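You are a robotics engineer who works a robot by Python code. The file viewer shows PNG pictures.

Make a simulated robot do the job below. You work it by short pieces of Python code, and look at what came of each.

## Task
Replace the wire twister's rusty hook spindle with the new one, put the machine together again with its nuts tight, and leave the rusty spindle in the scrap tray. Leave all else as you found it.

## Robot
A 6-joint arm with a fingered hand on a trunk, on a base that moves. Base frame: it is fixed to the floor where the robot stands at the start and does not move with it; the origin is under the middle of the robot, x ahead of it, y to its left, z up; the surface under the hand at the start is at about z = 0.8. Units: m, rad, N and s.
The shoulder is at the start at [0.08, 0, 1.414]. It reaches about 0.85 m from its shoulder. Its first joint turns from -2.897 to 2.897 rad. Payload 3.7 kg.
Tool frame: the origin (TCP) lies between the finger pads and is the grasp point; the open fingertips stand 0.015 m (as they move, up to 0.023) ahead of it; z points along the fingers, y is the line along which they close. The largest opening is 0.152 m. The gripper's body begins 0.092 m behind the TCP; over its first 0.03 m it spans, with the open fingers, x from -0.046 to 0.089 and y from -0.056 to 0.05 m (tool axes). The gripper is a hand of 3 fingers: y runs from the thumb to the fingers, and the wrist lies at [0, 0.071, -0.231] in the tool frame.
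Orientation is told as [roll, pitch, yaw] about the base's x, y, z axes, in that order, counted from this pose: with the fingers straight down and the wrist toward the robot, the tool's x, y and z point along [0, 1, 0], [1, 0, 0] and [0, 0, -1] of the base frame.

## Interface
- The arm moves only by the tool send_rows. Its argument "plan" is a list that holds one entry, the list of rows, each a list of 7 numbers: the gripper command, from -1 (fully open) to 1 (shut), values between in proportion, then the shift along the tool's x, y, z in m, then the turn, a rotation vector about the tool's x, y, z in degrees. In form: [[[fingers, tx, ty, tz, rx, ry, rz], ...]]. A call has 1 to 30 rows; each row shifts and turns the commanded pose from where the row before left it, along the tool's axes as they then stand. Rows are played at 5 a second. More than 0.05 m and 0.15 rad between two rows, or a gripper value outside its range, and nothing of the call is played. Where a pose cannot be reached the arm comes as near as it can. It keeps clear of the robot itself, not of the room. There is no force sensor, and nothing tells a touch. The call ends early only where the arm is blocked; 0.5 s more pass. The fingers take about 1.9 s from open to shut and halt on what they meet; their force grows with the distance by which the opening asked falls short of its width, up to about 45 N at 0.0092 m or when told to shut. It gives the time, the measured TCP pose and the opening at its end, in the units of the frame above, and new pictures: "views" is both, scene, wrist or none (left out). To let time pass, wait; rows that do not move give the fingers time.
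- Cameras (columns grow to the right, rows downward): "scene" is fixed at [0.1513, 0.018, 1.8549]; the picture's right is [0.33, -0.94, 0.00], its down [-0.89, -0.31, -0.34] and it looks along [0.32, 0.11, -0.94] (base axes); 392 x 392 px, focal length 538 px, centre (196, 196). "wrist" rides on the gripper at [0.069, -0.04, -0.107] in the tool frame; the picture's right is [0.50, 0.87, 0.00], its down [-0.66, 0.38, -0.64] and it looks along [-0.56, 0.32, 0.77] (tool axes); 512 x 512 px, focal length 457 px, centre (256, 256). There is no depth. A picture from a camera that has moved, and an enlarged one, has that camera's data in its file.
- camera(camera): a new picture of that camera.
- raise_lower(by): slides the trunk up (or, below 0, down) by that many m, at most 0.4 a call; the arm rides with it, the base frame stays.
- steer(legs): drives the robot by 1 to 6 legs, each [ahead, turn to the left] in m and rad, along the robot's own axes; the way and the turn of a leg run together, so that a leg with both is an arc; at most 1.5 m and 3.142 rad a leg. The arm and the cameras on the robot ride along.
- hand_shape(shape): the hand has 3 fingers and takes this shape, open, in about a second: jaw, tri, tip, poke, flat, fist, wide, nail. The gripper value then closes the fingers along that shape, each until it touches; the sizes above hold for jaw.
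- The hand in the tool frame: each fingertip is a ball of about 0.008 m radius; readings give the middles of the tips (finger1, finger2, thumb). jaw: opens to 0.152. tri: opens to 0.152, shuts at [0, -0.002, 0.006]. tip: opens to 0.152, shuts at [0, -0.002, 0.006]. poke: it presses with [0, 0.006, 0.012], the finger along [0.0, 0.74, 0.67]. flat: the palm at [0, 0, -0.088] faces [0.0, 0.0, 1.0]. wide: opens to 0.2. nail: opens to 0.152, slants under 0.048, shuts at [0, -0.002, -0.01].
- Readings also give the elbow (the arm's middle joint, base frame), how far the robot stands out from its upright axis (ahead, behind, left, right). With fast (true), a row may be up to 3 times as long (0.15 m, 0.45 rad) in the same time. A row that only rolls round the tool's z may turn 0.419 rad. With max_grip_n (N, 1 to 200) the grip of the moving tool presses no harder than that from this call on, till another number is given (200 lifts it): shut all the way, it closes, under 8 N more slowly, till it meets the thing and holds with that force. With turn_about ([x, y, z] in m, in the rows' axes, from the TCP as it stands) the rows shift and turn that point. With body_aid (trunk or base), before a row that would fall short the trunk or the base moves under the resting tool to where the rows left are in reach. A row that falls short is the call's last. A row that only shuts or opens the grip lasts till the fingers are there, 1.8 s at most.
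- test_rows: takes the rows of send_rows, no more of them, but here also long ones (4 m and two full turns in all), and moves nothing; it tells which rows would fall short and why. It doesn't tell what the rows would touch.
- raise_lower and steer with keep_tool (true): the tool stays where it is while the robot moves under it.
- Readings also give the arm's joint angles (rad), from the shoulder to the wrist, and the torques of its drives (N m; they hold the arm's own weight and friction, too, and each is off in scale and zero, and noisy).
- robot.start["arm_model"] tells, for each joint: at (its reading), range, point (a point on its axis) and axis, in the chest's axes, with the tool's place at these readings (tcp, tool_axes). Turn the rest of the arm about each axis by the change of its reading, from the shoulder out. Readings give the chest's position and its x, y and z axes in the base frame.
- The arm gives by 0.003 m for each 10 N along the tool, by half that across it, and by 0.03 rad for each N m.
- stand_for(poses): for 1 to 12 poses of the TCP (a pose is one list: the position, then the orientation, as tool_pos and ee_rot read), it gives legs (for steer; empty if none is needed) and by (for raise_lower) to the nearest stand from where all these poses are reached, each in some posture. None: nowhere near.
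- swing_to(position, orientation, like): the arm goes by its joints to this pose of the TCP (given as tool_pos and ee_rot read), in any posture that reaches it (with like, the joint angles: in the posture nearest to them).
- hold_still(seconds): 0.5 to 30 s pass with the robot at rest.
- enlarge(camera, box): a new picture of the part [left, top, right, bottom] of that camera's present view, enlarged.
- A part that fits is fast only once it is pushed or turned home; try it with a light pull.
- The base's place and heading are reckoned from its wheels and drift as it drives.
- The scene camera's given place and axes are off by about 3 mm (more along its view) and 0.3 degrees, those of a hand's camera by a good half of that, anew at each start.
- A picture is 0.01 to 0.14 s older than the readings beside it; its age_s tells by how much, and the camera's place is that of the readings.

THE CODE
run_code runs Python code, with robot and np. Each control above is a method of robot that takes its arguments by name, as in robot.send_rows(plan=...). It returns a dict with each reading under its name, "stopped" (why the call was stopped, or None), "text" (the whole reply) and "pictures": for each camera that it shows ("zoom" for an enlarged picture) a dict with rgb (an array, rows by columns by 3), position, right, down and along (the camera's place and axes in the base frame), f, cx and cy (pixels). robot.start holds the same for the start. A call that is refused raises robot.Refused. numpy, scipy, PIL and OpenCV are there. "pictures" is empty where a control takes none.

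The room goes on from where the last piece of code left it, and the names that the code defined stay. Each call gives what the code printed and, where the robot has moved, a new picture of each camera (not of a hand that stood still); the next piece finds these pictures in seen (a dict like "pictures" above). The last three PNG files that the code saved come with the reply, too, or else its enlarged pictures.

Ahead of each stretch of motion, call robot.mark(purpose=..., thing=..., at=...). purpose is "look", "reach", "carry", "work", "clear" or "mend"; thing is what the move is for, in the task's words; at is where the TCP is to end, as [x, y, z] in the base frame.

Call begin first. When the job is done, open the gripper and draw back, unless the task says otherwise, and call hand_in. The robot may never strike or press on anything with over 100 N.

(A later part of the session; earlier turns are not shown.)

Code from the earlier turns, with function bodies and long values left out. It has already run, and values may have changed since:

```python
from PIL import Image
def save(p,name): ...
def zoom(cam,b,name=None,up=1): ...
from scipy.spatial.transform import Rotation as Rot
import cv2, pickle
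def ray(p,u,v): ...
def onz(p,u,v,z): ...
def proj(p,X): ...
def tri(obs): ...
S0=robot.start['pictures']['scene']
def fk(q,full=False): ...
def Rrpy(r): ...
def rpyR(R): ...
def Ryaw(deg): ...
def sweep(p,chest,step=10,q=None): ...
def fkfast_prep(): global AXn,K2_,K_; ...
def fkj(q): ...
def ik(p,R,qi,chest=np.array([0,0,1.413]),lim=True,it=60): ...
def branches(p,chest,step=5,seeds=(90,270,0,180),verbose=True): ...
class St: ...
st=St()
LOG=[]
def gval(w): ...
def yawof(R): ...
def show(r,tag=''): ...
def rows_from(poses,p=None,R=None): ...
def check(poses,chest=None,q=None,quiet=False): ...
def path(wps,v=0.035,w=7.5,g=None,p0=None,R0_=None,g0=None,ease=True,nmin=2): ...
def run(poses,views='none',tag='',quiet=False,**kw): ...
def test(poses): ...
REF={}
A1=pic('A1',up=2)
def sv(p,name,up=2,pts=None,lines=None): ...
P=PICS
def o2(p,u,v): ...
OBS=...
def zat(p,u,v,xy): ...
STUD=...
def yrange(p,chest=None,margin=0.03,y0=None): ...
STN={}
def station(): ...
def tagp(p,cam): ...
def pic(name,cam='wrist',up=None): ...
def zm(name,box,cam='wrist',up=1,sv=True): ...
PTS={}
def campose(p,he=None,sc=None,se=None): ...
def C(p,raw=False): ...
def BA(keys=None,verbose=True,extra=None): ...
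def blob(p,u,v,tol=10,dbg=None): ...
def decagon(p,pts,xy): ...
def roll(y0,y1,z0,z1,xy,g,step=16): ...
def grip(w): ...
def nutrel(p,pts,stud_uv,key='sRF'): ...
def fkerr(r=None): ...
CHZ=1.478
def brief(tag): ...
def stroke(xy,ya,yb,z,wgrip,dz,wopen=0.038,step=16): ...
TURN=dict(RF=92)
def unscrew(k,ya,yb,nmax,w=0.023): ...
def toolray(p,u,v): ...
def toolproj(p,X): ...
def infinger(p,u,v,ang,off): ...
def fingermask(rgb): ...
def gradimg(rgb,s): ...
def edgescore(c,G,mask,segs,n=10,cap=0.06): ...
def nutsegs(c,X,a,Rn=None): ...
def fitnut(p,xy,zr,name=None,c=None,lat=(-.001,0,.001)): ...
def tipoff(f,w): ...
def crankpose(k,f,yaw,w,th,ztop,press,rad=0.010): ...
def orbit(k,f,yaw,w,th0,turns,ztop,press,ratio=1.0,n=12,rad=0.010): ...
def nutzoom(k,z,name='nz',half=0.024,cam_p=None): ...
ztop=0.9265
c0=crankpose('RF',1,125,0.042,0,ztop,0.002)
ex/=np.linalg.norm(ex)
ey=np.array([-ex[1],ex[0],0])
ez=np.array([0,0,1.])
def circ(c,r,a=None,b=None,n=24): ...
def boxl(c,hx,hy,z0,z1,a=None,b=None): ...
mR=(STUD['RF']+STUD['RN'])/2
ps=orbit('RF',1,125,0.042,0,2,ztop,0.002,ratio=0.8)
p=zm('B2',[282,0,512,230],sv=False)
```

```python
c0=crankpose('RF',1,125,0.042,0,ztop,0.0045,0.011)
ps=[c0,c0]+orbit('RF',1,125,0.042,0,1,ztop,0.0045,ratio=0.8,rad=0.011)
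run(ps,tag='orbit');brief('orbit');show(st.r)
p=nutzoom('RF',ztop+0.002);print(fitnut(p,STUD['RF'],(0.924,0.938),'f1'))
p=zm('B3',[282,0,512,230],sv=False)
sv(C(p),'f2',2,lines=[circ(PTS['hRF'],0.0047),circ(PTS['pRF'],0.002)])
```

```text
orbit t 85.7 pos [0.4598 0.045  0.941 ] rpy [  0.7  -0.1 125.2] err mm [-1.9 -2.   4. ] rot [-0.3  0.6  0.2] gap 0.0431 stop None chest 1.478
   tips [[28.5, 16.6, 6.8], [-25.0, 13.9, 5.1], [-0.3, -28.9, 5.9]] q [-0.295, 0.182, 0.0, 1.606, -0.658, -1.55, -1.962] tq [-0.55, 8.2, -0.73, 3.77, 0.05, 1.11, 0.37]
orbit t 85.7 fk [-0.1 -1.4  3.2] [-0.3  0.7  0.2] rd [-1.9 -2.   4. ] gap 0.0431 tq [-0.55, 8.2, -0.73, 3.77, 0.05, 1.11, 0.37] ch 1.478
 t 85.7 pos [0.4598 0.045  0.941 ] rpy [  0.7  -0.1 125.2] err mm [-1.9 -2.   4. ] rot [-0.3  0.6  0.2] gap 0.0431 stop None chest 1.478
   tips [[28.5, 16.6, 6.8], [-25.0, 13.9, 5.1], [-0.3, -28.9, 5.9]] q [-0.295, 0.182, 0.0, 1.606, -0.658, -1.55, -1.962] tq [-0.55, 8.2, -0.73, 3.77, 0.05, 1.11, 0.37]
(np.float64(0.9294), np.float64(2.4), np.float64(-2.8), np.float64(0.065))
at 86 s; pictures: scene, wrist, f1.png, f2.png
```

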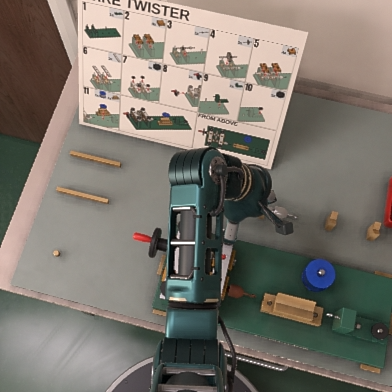

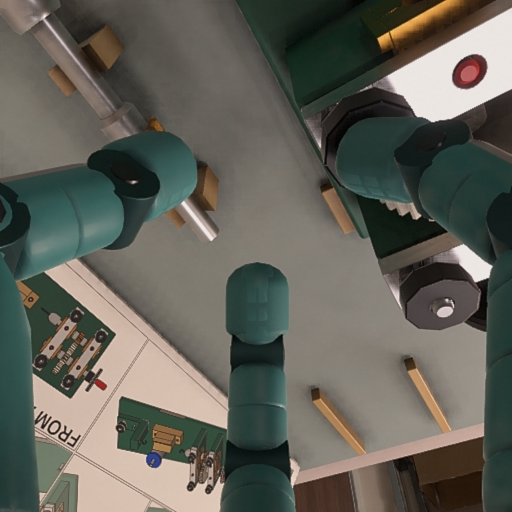

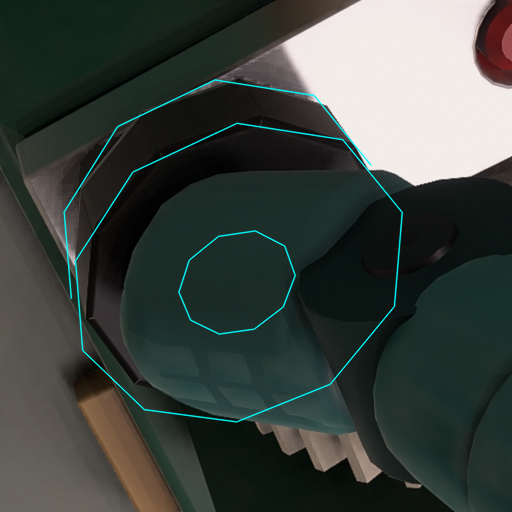

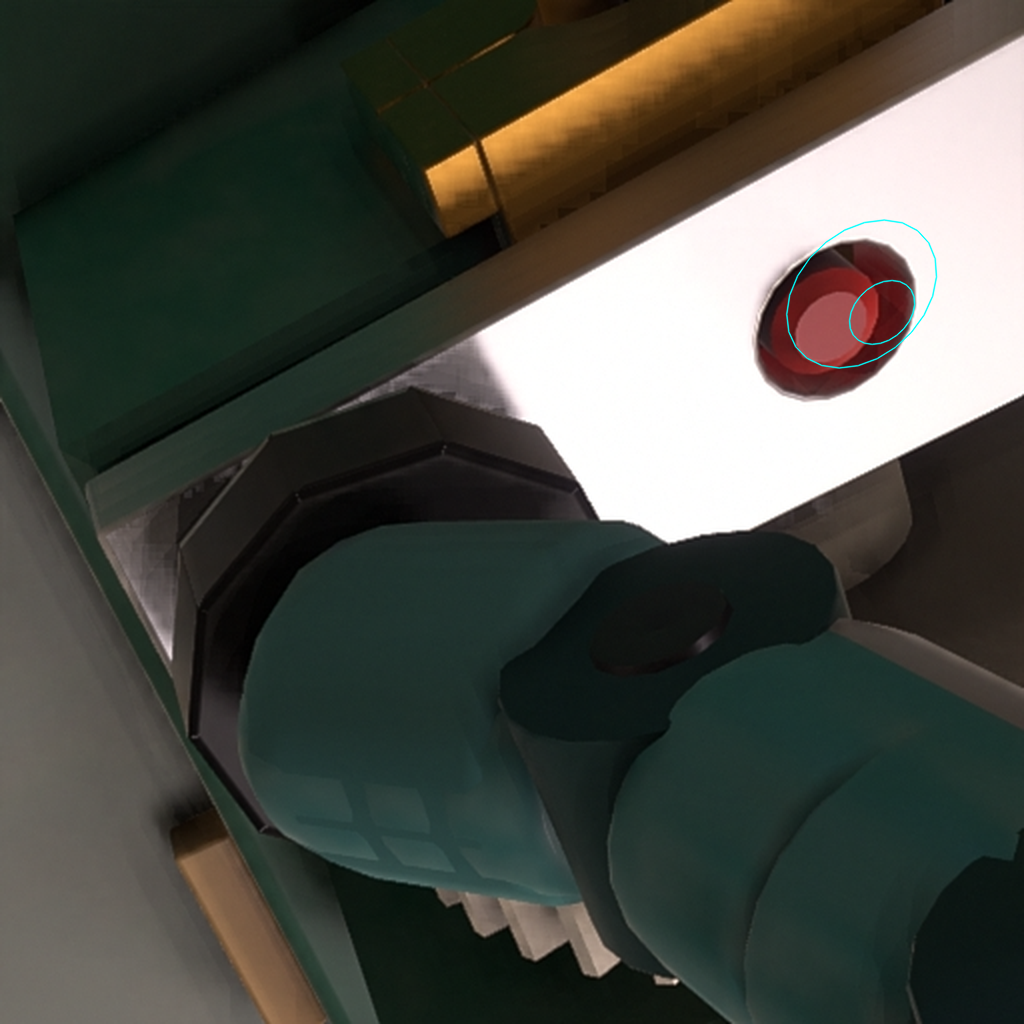

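```python
robot.mark(purpose='work',thing='far right nut',at=[*STUD['RF'],0.927])
ps=path([(st.p+[-0.002,0,0.009],122),((*STUD['RF'],0.946),100,gval(0.040)),((*STUD['RF'],0.927),88,gval(0.040))],v=0.015,w=8)
check(ps);run(ps,tag='back');brief('back')
p=nutzoom('RF',0.927);print(fitnut(p,STUD['RF'],(0.924,0.938),'f1'))
pic('B4',up=2)
```

```text
check: n 6 worst 0.0 margin 0.086 max dq 0.13 end q [-0.32  0.19  0.    1.54 -0.7  -1.92 -1.4 ]
back t 87.3 pos [0.4228 0.0433 0.9262] rpy [ 0.3  0.2 88. ] err mm [ 1.  -1.1 -0.8] rot [-0.2  0.4  0. ] gap 0.0422 stop None chest 1.4765
   tips [[23.9, 14.3, 5.3], [-25.0, 13.9, 5.1], [-0.3, -28.9, 5.9]] q [-0.319, 0.194, 0.0, 1.539, -0.702, -1.927, -1.405] tq [0.13, 7.97, -0.06, 4.79, -0.39, 0.0, -0.17]
back t 87.3 fk [ 0.2 -2.   0.5] [-0.3  0.3 -0.1] rd [ 1.  -1.1 -0.8] gap 0.0422 tq [0.13, 7.97, -0.06, 4.79, -0.39, 0.0, -0.17] ch 1.4765
(np.float64(0.9266), np.float64(3.9), np.float64(1.7), np.float64(0.093))
at 87 s; pictures: scene, wrist, f1.png, B4.png
```

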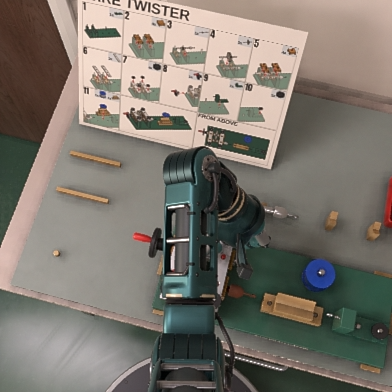

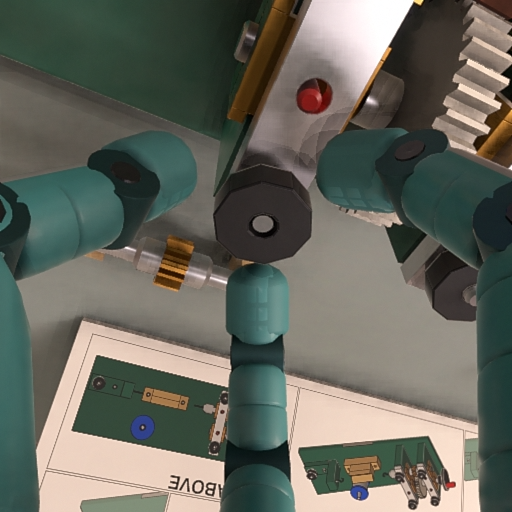

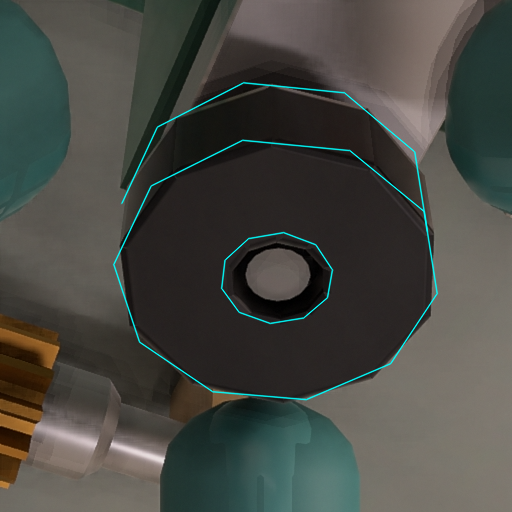

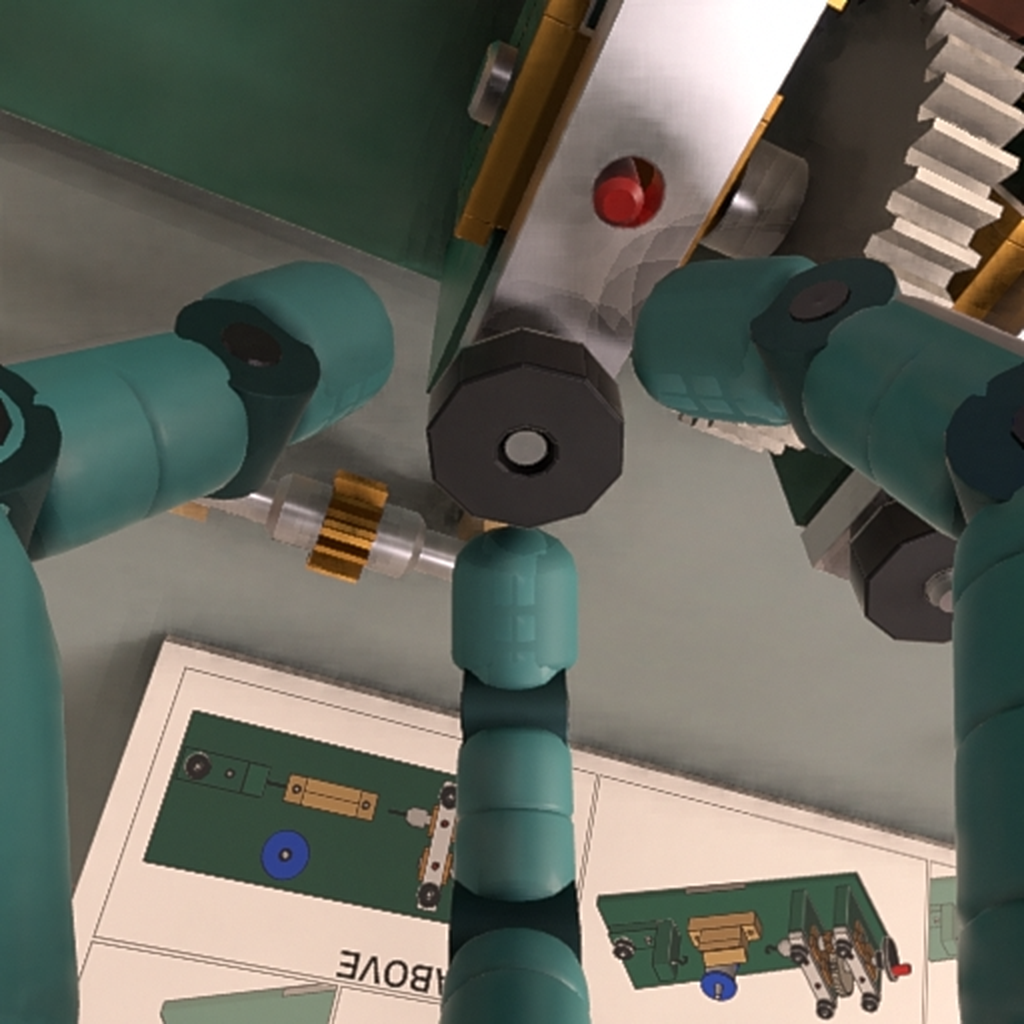

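```python
p=zm('B4a',[200,0,400,200],up=2);zm('B4b',[269,51,359,141])
sv(P['A3c'],'f3',1)
```

```text
at 87 s; pictures: B4a.png, B4b.png, f3.png
```

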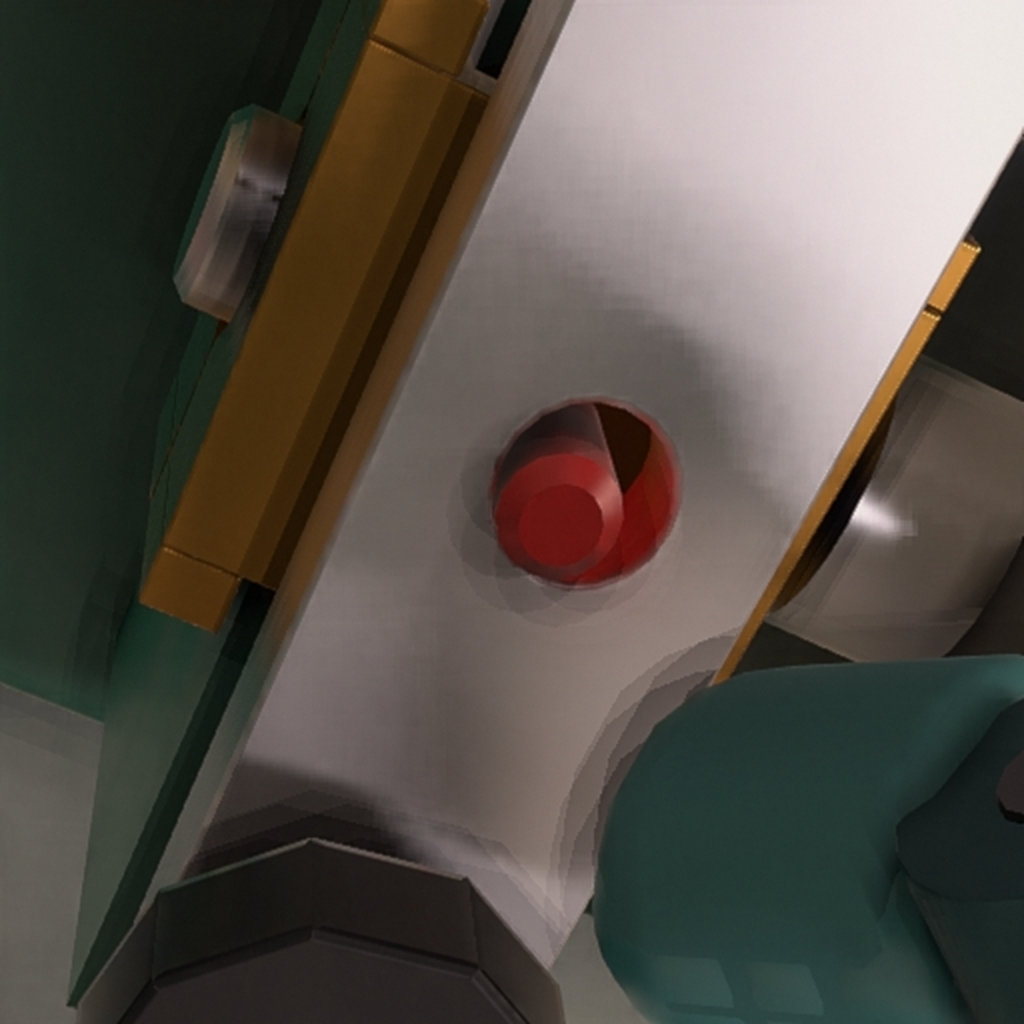

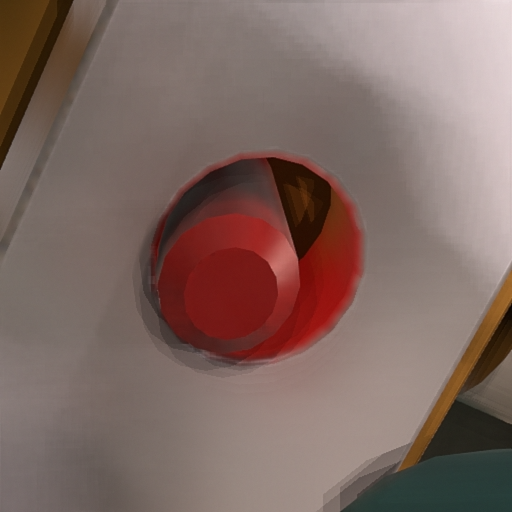

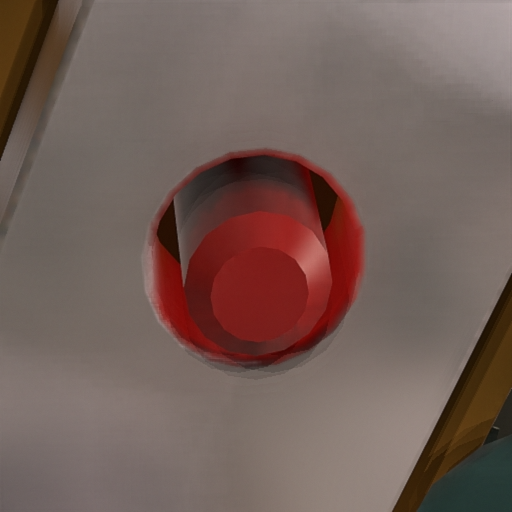

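```python
def stroke(xy,ya,yb,z,wgrip,dz,wopen=0.038,step=20):
    ps=[]
    if st.g>gval(wopen)+1e-6: ps+=grip(wopen)
    y=yawof(st.R)
    if abs(y-ya)>0.5: ps+=roll(y,ya,st.p[2],z,xy,gval(wopen),step=22)
    ps+=[(np.array([*xy,z]),Ryaw(ya),gval(wgrip))]
    ps+=roll(ya,yb,z,z+dz,xy,gval(wgrip),step=step)
    return ps
YR={}
def limits(k,z):
    key=(k,round(z,3))
    if key not in YR: YR[key]=yrange([*STUD[k],z+0.001],chest=[0,0,1.4775],margin=0.035)
    return YR[key]
def unscrew(k,nmax,w=0.023,pull=True):
    for i in range(nmax):
        z=0.9228+TURN[k]/360*0.00125
        ya,yb=limits(k,z)
        ps=stroke(STUD[k],ya,yb,z,w,0.0025 if pull else 0.00033)
        assert check(ps,quiet=True)[0]<5e-4
        run(ps,tag='un'+k,quiet=True);TURN[k]+=yb-ya;brief('%s %d'%(k,TURN[k]))
        if pull and fkerr()[0][2]>-1.1: return True
    return False
print(unscrew('RF',8))
p=nutzoom('RF',st.p[2]-0.003);print(fitnut(p,STUD['RF'],(0.924,0.940),'f1'))
```

```text
RF 1340 t 90.5 fk [ 0.2  0.5 -1.3] [-0.2 -0.1  0.2] rd [ 1.8  0.3 -2.1] gap 0.0273 tq [0.06, 6.1, 0.17, 6.85, 0.24, 0.59, -0.1] ch 1.4775
RF 1436 t 95.6 fk [ 0.2  0.1 -2.2] [-0.3  0.2  0.1] rd [ 0.5 -0.7 -2.9] gap 0.0283 tq [-1.48, 9.52, -0.03, 7.95, 0.57, 1.35, 0.11] ch 1.4775
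RF 1532 t 100.3 fk [1.3 0.4 1.3] [ 0.1 -0.2 -0. ] rd [1.  1.8 0.6] gap 0.0276 tq [-0.25, 5.32, -0.27, 5.48, 0.16, 0.77, -0.09] ch 1.4772
True
(np.float64(0.932), np.float64(27.0), np.float64(-0.2), np.float64(0.062))
at 100 s; pictures: scene, wrist, f1.png
```

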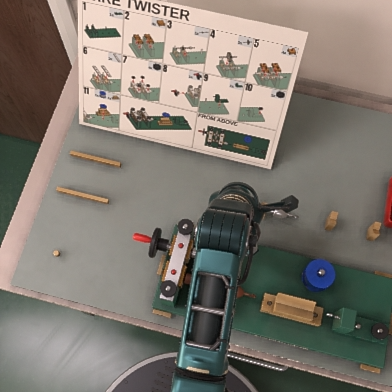

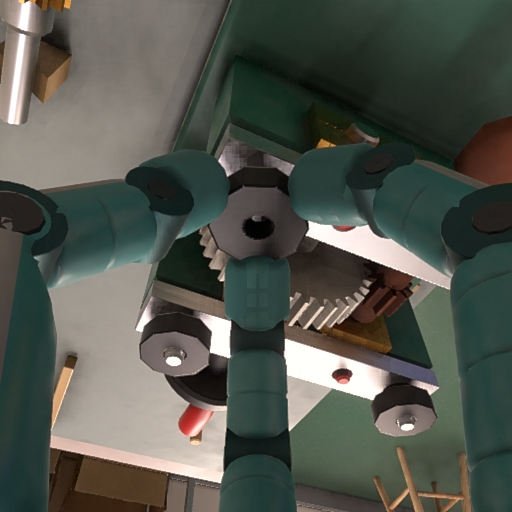

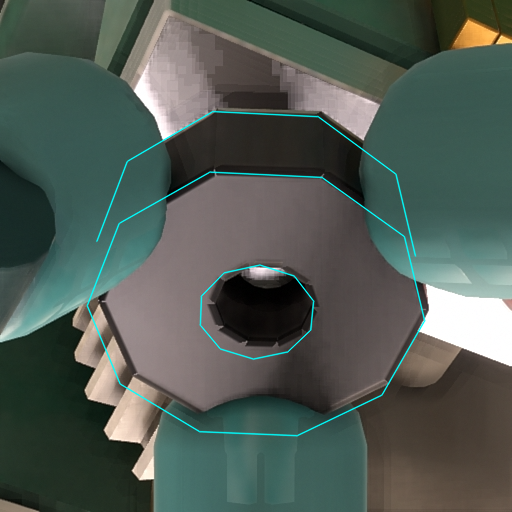

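```python
O=np.array([*(STUD['RF']+STUD['RN'])/2,0.0])   # machine frame: s along strap, t to the left
def M(s,t,z): return O+ex*s+ey*t+ez*z
def toM(X): X=np.array(X)-O; return np.array([X@ex,X@ey,X[2]])
for k in PTS: print(k,(toM(PTS[k])*1000).round(1))
print('strap corners',[(toM(onz(C(p),u/2,v/2,0.9065))*1000).round(1) for p,u,v in [(REF[3],227,595),(REF[3],385,637),(REF[1],622,270),(REF[1],471,235)]])
print('ped base',zat(C(A1),478/2,455/2,M(0.074,-0.012,0)),zat(C(P['A5']),228,61,M(0.074,-0.012,0)),zat(C(REF[3]),373/2,702/2,M(-0.074,-0.012,0)))
print('ped top',zat(C(P['A5']),218,130,M(0.074,-0.012,0)))
def ortho(p,z,x0=0.2,x1=0.72,y0=-0.32,y1=0.48,res=0.0008,name='ortho'):
    xs=np.arange(x1,x0,-res);ys=np.arange(y1,y0,-res);Y,X=np.meshgrid(ys,xs)
    uv=proj(C(p),np.stack([X,Y,0*X+z],-1))-0.5
    im=cv2.remap(p['rgb'],uv[...,0].astype(np.float32),uv[...,1].astype(np.float32),cv2.INTER_CUBIC)
    for x in np.arange(0.2,0.75,0.1):
        v=int((x1-x)/res);cv2.line(im,(0,v),(im.shape[1],v),(255,255,0),1);cv2.putText(im,'%.1f'%x,(2,v-3),0,0.5,(255,255,0))
    for y in np.arange(-0.3,0.5,0.1):
        u=int((y1-y)/res);cv2.line(im,(u,0),(u,im.shape[0]),(255,255,0),1);cv2.putText(im,'%.1f'%y,(u+2,15),0,0.5,(255,255,0))
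    Image.fromarray(im).save(name+'.png')
ortho(S0,0.81)
sv(P['A5'],'f1',2)
zm('pegz',[40,238,72,270],'scene')
```

```text
sRN [-58.   -0.  925.7]
sLF [ 58.2  80.2 925.5]
pRN [-24.9   0.4 909.8]
pRF [ 24.9   0.2 909.7]
pLN [-25.3  80.5 909.6]
hRN [-25.1  -0.1 906.6]
hRF [ 25.    0.1 906.3]
cRN_nr [-43.9 -18.  896.7]
cRN_fr [ -6.4 -18.  897. ]
cRF_nr [  5.8 -18.1 897.2]
cRF_fr [ 43.7 -17.9 896.5]
cLN_nr [-44.   62.2 896.1]
cLN_fr [ -6.3  62.  896.6]
peg [-30.6 321.8 823. ]
sRF [ 58.   -0.  925.2]
sLN [-58.1  80.1 925.1]
strap corners [array([-75.3,  12. , 906.5]), array([-75.3, -11.5, 906.5]), array([ 74.8, -11.6, 906.5]), array([ 74.4,  11.9, 906.5])]
ped base [0.4399 0.0334 0.8315] [0.44   0.0342 0.8308] [0.2912 0.0209 0.8271]
ped top [0.4398 0.0341 0.8975]
at 100 s; pictures: ortho.png, f1.png, pegz.png
```

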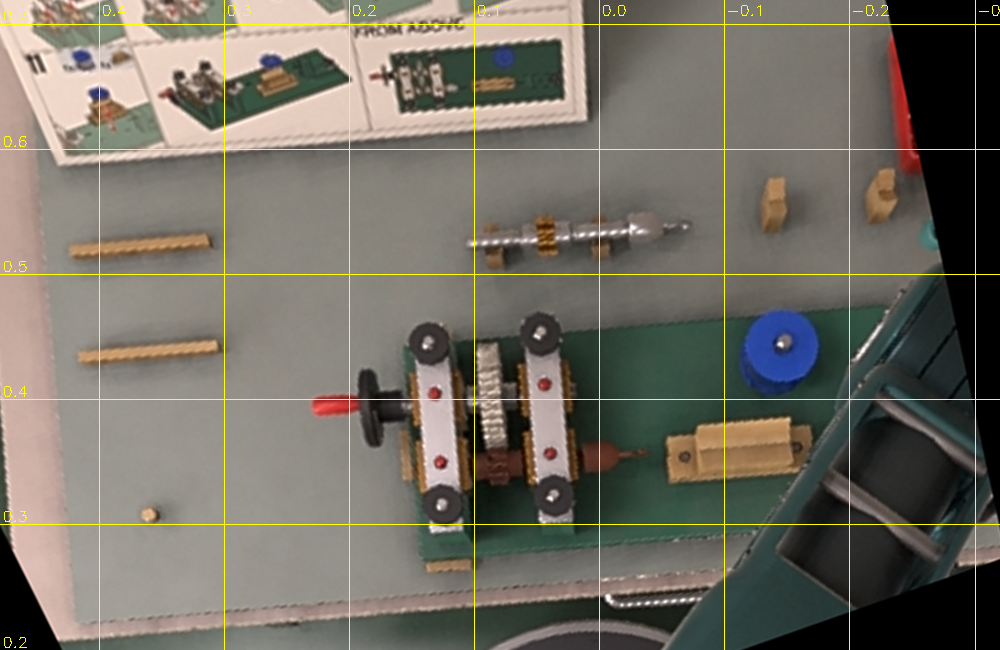

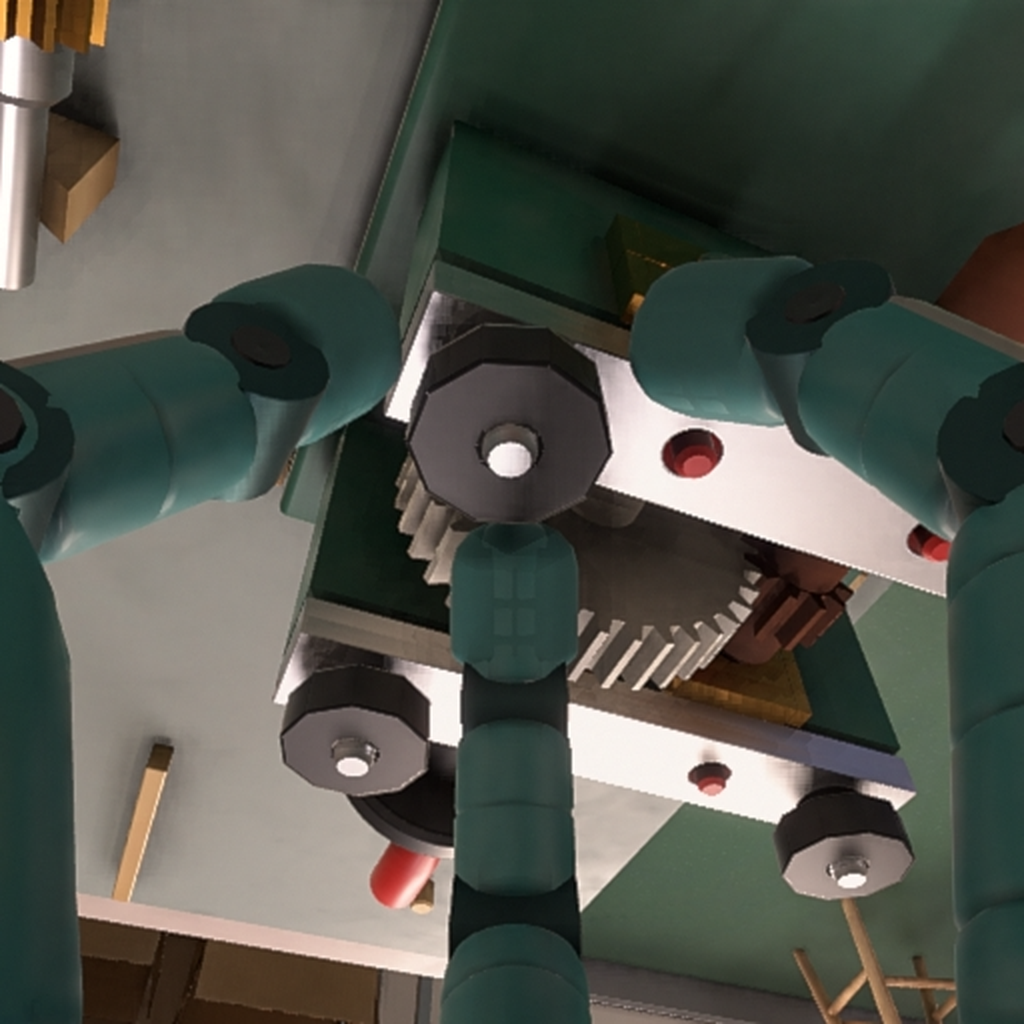

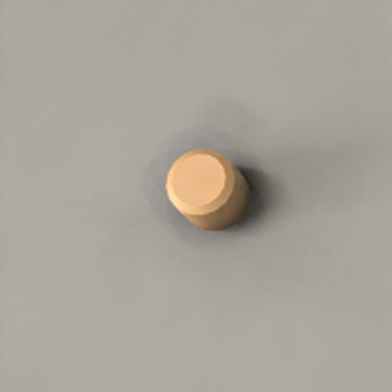

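```python
SLOT={'RF':(np.array([0.425,-0.052]),0.831,150)}
xy,zs,yw=SLOT['RF']
robot.mark(purpose='carry',thing='far right nut',at=[*xy,zs+0.016])
ps=path([((*STUD['RF'],0.955),None)],v=0.012,ease=False)
ps+=path([((0.423,0.01,0.96),168),((0.425,-0.045,0.92),156),((*xy,0.865),yw)],p0=ps[-1][0],R0_=ps[-1][1],v=0.03)
ps+=[(np.array([*xy,z]),Ryaw(yw),st.g) for z in (0.856,0.850,0.8468)]
check(ps);test(ps)
run(ps,tag='place RF');brief('place')
pic('C1',up=2)
```

```text
check: n 13 worst 0.0 margin 0.022 max dq 0.12 end q [ 0.06 -0.02  0.    1.51 -0.38 -0.88 -2.52]
every row is in reach
fingertips at the last pose, as now bent (base frame): [[0.408, -0.062, 0.842], [0.425, -0.032, 0.842], [0.442, -0.061, 0.842]]
place RF t 103.4 pos [ 0.4266 -0.0521  0.8482] rpy [  0.   -0.3 150.3] err mm [ 1.6 -0.1  1.4] rot [0.2 0.3 0.3] gap 0.0272 stop None chest 1.4772
   tips [[16.6, 9.4, 4.6], [-17.8, 9.8, 5.1], [-0.1, -18.6, 5.1]] q [0.061, -0.023, 0.0, 1.508, -0.375, -0.881, -2.534] tq [-0.12, 5.38, -0.25, 5.9, -0.18, 0.49, -0.13]
place t 103.4 fk [-0.5  0.2  1. ] [0.1 0.3 0.3] rd [ 1.6 -0.1  1.4] gap 0.0272 tq [-0.12, 5.38, -0.25, 5.9, -0.18, 0.49, -0.13] ch 1.4772
at 103 s; pictures: scene, wrist, C1.png
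```

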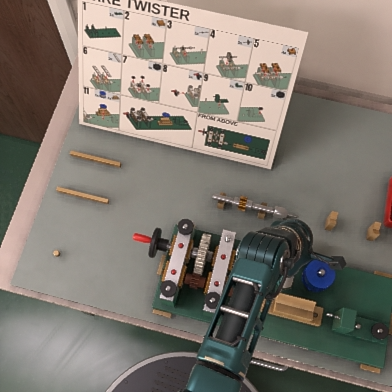

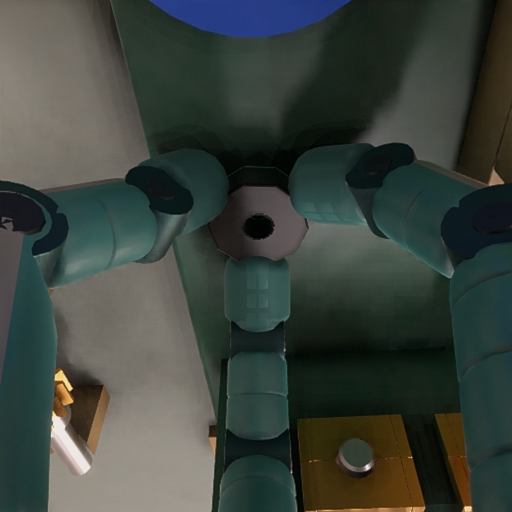

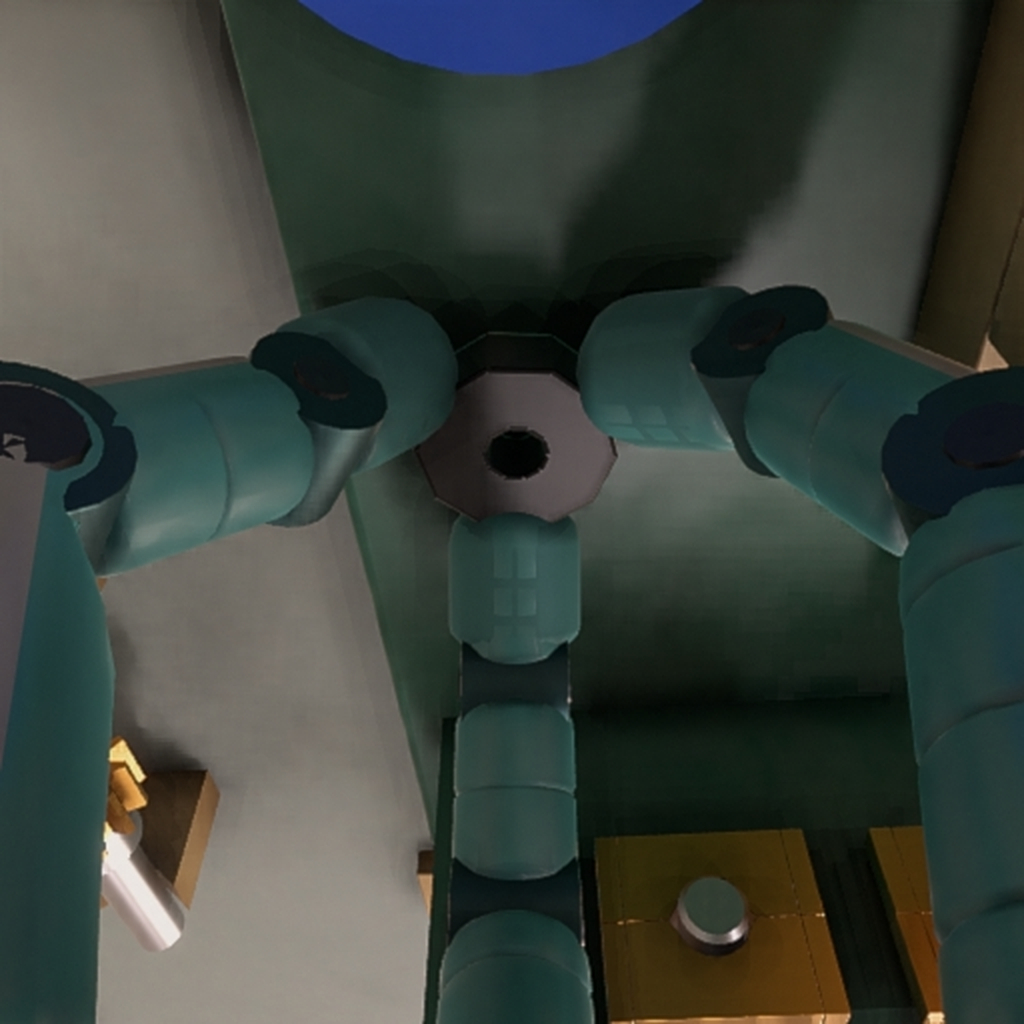

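```python
def fkpose(r=None):
    r=st.r if r is None else r
    a,b=fk(np.array(r['joint angles']));a=a+np.array([0,0,CHZ])-np.array([0.0003,0.0002,0.0002])
    w=Rot.from_matrix(b@st.R.T).as_rotvec()-np.radians([-0.12,0.03,0.05])
    return st.p+0.8*(a-st.p),Rot.from_rotvec(0.8*w).as_matrix()@st.R
def station():
    k=len(LOG);STN[k]=fkpose();return k
station()
def ont(p,u,v,t):
    o,d=ray(p,u,v);return o+d*((t-(o-O)@ey)/(d@ey))
def mm(X): return (toM(X)*1000).round(1)
c=C(P['C1'])
print('flange bottom',mm(ont(c,595/2,839/2,-0.018)),mm(ont(c,802/2,829/2,-0.018)),'split',mm(ont(c,603/2,922/2,-0.018)),mm(ont(c,822/2,915/2,-0.018)),'top',mm(ont(c,849/2,1015/2,-0.018)),'ped base',mm(ont(c,443/2,718/2,-0.012)),'shaft end',mm(ont(c,714/2,906/2,-0.022)))
print('new end',tri([(C(REF[5]),*[0,0])]*1+[(c,163/2,930/2)])[0] if False else '')
k='RN';TURN[k]=0;z=0.9232;ya,yb=limits(k,z);print(ya,yb)
robot.mark(purpose='clear',thing='far right nut',at=[*xy,0.90])
ps=grip(0.040)+path([((*xy,0.895),146)],g0=gval(0.04),v=0.025,ease=False)
run(ps,tag='clear',quiet=True)
robot.mark(purpose='reach',thing='near right nut',at=[*STUD[k],z])
ps=path([((0.40,-0.035,0.945),135),((0.32,0.025,0.958),112),((*STUD[k],0.945),ya+7)],v=0.035)
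check(ps);test(ps)
run(ps,tag='hover RN');brief('hover')
p=nutzoom(k,0.922,'D1');print(fitnut(p,STUD[k],(0.918,0.927),'f1'))
```

```text
flange bottom [ 43.5 -18.  863.8] [  5.3 -18.  863.6] split [ 43.2 -18.  879.5] [  5.8 -18.  879.8] top [  5.8 -18.  895.8] ped base [ 74.6 -12.  829.8] shaft end [ 24.4 -22.  879.4]
new end 
94 182
  check: n 8 worst 0.0 margin 0.052 max dq 0.17 end q [-0.45 -0.17  0.    2.03 -0.73 -1.95 -1.56]
every row is in reach
fingertips at the last pose, as now bent (base frame): [[0.28, 0.044, 0.939], [0.329, 0.054, 0.939], [0.312, 0.008, 0.939]]
hover RN t 107.2 pos [0.3055 0.0347 0.9456] rpy [ -0.1   0.1 101.1] err mm [-0.6 -0.1  0.6] rot [-0.  -0.1  0.1] gap 0.0408 stop None chest 1.4772
   tips [[23.6, 14.2, 6.6], [-24.8, 13.4, 6.3], [-0.3, -27.3, 6.0]] q [-0.456, -0.175, 0.0, 2.033, -0.735, -1.957, -1.562] tq [-0.57, 3.69, -0.25, 4.45, -0.55, 0.0, -0.11]
hover t 107.2 fk [-0.6 -0.2  0.9] [-0.  -0.   0.1] rd [-0.6 -0.1  0.6] gap 0.0408 tq [-0.57, 3.69, -0.25, 4.45, -0.55, 0.0, -0.11] ch 1.4772
(np.float64(0.922), np.float64(5.0), np.float64(0.3), np.float64(0.125))
at 107 s; pictures: scene, wrist, f1.png
```

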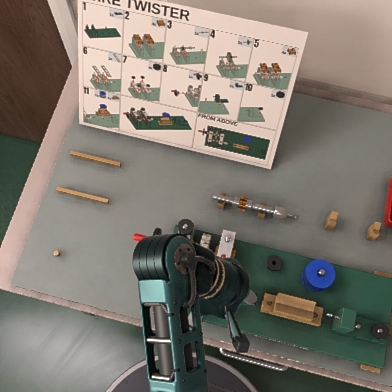

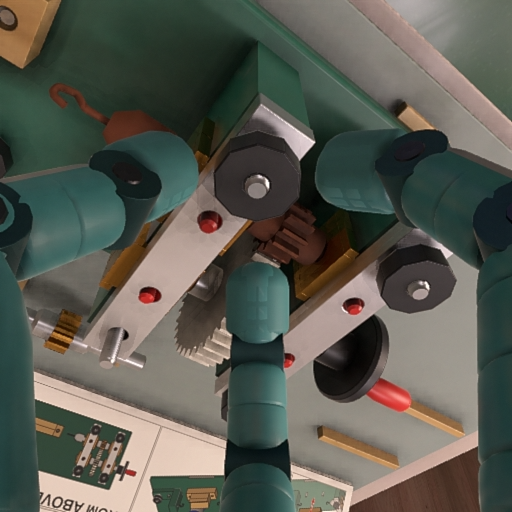

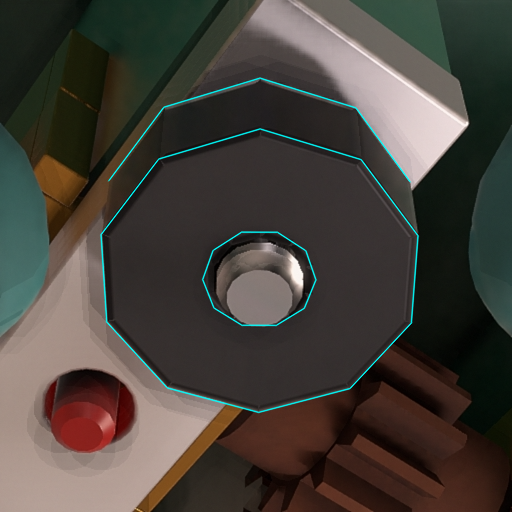

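```python
OBS['sRN'].append((P['D1'],259,296))
zm('D2',[20,280,160,420],up=2);zm('D3',[305,370,475,510],up=2);zm('D4',[30,50,180,200])
```

```text
at 107 s; pictures: D2.png, D3.png, D4.png
```

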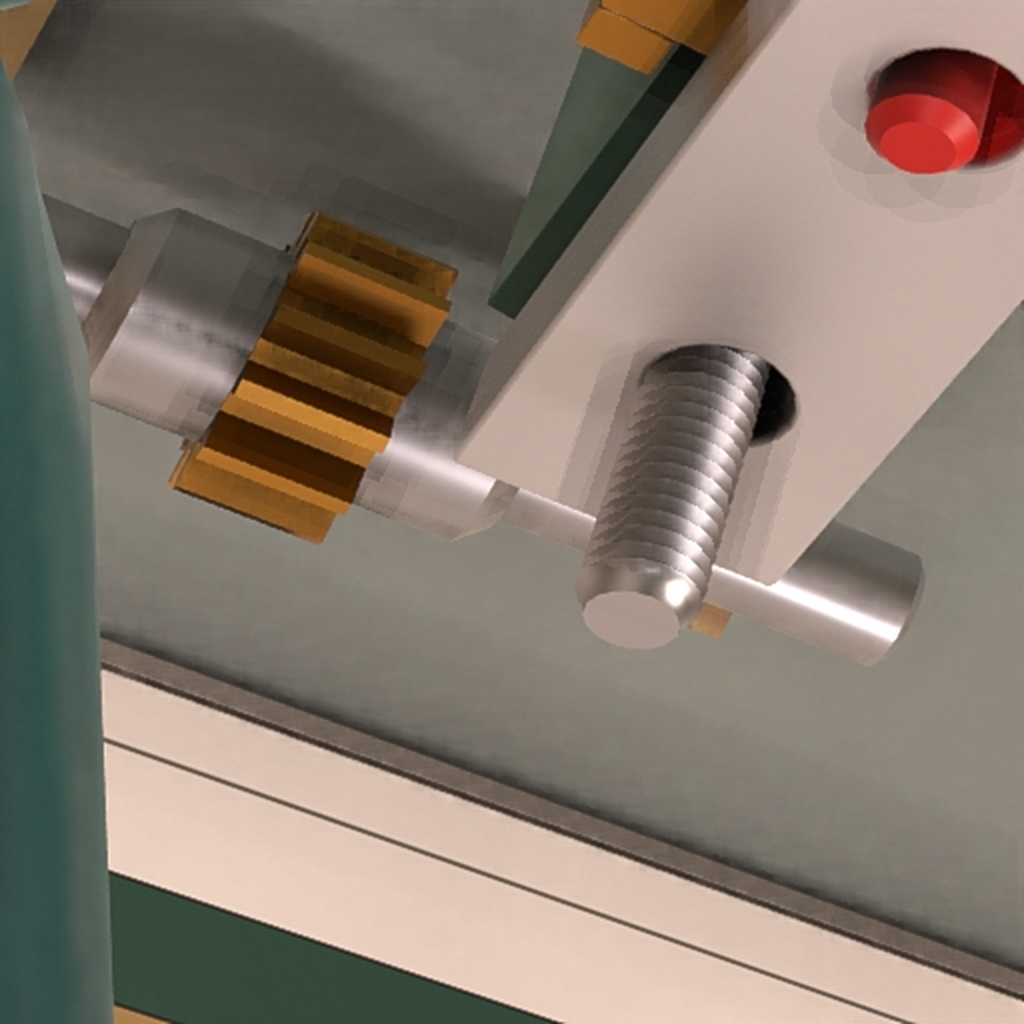

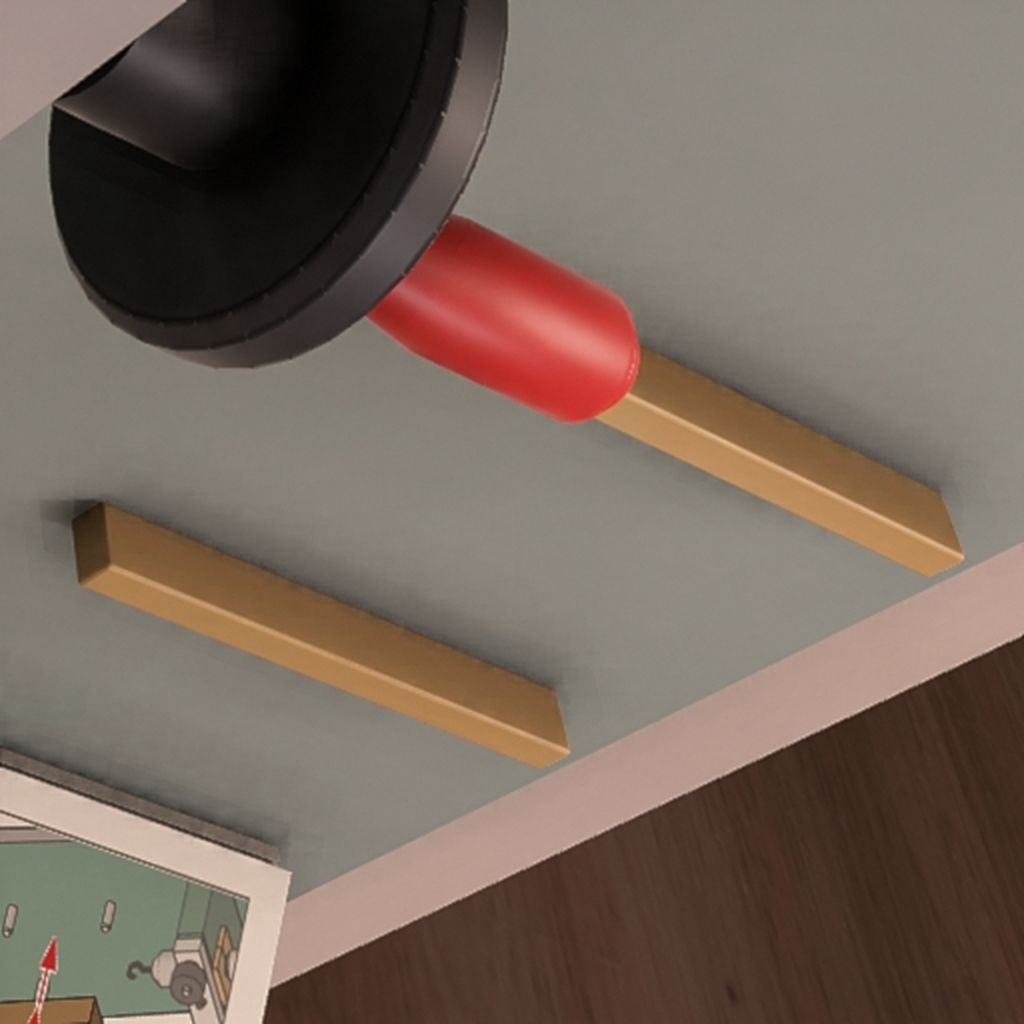

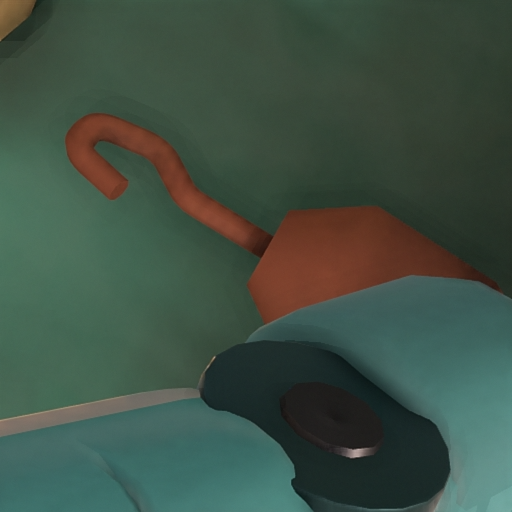

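```python
def sim_push(ps):
    return ps[-1]
def strokes(k,n,w,direction=1,zf=None,lastdz=None):
    """n regrip strokes in one call"""
    sp,sR,sg=st.p.copy(),st.R.copy(),st.g;ps=[];T=TURN[k]
    for i in range(n):
        z=(0.9230+T/360*0.00125) if zf is None else zf(T)
        ya,yb=limits(k,z)
        if direction<0: ya,yb=yb,ya
        dz=(yb-ya)/360*0.00125
        if lastdz is not None and i==n-1: dz=lastdz
        q=stroke(STUD[k],ya,yb,z,w,dz);ps+=q;st.p,st.R,st.g=q[-1];T+=yb-ya
    st.p,st.R,st.g=sp,sR,sg
    assert check(ps,quiet=True)[0]<5e-4
    run(ps,tag='st'+k,quiet=True);TURN[k]=T;brief('%s %d'%(k,T))
def loosen(k):
    z=0.9230;ya,yb=limits(k,z)
    ps=path([((*STUD[k],z),ya)],v=0.01);assert check(ps,quiet=True)[0]<5e-4
    run(ps,tag='down',quiet=True);brief('down')
    robot.mark(purpose='work',thing=NAME[k],at=[*STUD[k],0.93])
    strokes(k,1,0.018)
NAME=dict(RF='far right nut',RN='near right nut',LN='near left nut',LF='far left nut')
loosen('RN')
p=nutzoom('RN',0.922,'D5');print(fitnut(p,STUD['RN'],(0.918,0.927),'f1'))
```

```text
down t 108.3 fk [0.8 0.2 0.3] [-0.1 -0.1  0. ] rd [ 0.3 -0.1  0.2] gap 0.0408 tq [0.01, 3.63, -0.7, 4.07, -0.38, -0.08, -0.2] ch 1.4772
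RN 88 t 110.6 fk [ 1.1  0.  -0.7] [ -0.3   0.1 -20.5] rd [ 1.5 -0.7 -1.2] gap 0.0303 tq [-0.14, 1.94, -0.33, 5.73, -0.62, 0.23, -0.38] ch 1.4769
(np.float64(0.9222), np.float64(1.4), np.float64(1.0), np.float64(0.074))
at 111 s; pictures: scene, wrist, f1.png
```

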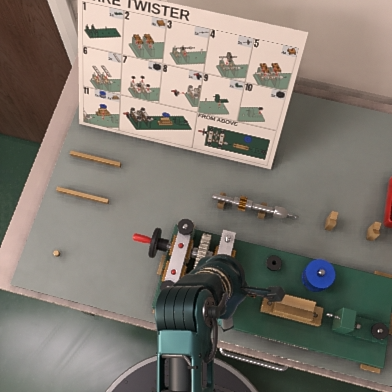

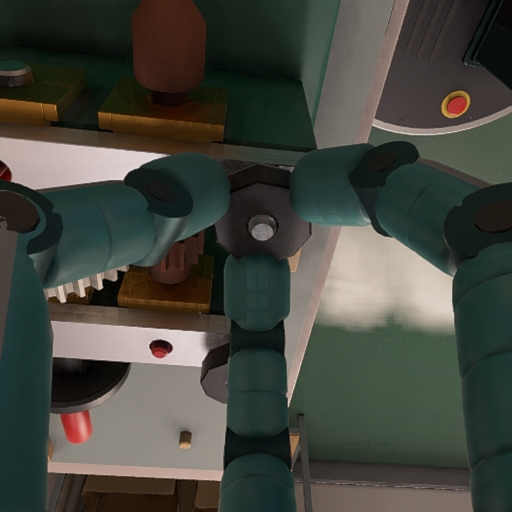

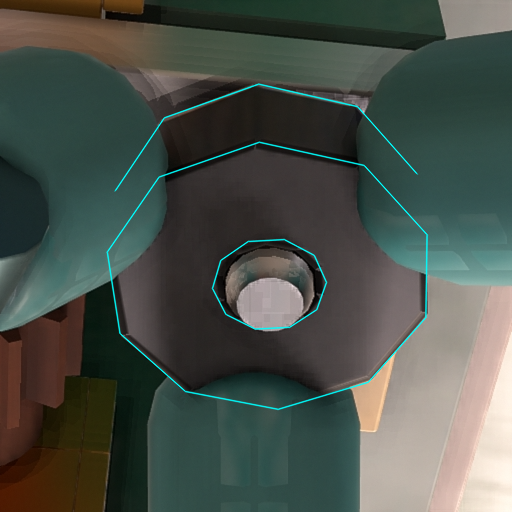

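```python
print(st.r['text'])
for a in (-4,-8,-15,-20):
    print(a,robot.test_rows(plan=[[[st.g,0,0,0,0,0,a]]])['text'])
```

```text
time: 110.6
tool_pos: [0.3076, 0.0341, 0.9221]
ee_rot: [0.005, -0.001, 2.819]
finger_gap: 0.0303
shape: jaw
fingertips: [[0.0166, 0.0102, 0.0036], [-0.0159, 0.0089, 0.0043], [-0.0002, -0.0176, 0.0042]]
joint angles: [-0.347, -0.377, 0.0, 2.101, -0.449, -1.183, -2.417]
joint torques: [-0.14, 1.94, -0.33, 5.73, -0.62, 0.23, -0.38]
elbow: [-0.0054, -0.0313, 1.1463]
out of reach, approached as far as the arm can: row 6 (row 6: the arm would meet the robot's body; short by 0.0 m and 0.209 rad)
joints allow a turn about the tool's z of: [1.222, 0.0]
trunk travel left (down, up): [-0.838, 0.002]
robot x, y, heading: [0.0016, -0.0016, 0.002]
stands out: [0.375, 0.268, 0.304, 0.304]
chest position: [0.0012, -0.0004, 1.4769]
chest axes: [[1.0, 0.0002, -0.0009], [-0.0002, 1.0, -0.0003], [0.0009, 0.0003, 1.0]]
-4 would fall short: row 1 (row 1: the arm would meet the robot's body; short by 0.0 m and 0.07 rad; the last pose is in reach with the trunk moved by -0.05 m; with body_aid the robot looks for a place from which the rows are in reach)
fingertips at the last pose, as now bent (base frame): [[0.293, 0.021, 0.92], [0.302, 0.053, 0.92], [0.324, 0.03, 0.92]]
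-8 would fall short: row 1 (row 1: the arm would meet the robot's body; short by 0.0 m and 0.14 rad; the last pose is in reach with the trunk moved by -0.05 m; with body_aid the robot looks for a place from which the rows are in reach)
fingertips at the last pose, as now bent (base frame): [[0.294, 0.02, 0.92], [0.301, 0.052, 0.92], [0.324, 0.032, 0.92]]
-15 would fall short: row 1 (row 1: the arm would meet the robot's body; short by 0.0 m and 0.279 rad; the last pose is in reach with the trunk moved by -0.1 m; with body_aid the robot looks for a place from which the rows are in reach)
fingertips at the last pose, as now bent (base frame): [[0.296, 0.019, 0.92], [0.299, 0.052, 0.92], [0.325, 0.034, 0.92]]
-20 would fall short: row 1 (row 1: the arm would meet the robot's body; short by 0.0 m and 0.349 rad; the last pose is in reach with the trunk moved by -0.1 m; with body_aid the robot looks for a place from which the rows are in reach)
fingertips at the last pose, as now bent (base frame): [[0.297, 0.018, 0.92], [0.297, 0.051, 0.92], [0.325, 0.035, 0.92]]
at 111 s; pictures: scene, wrist
```

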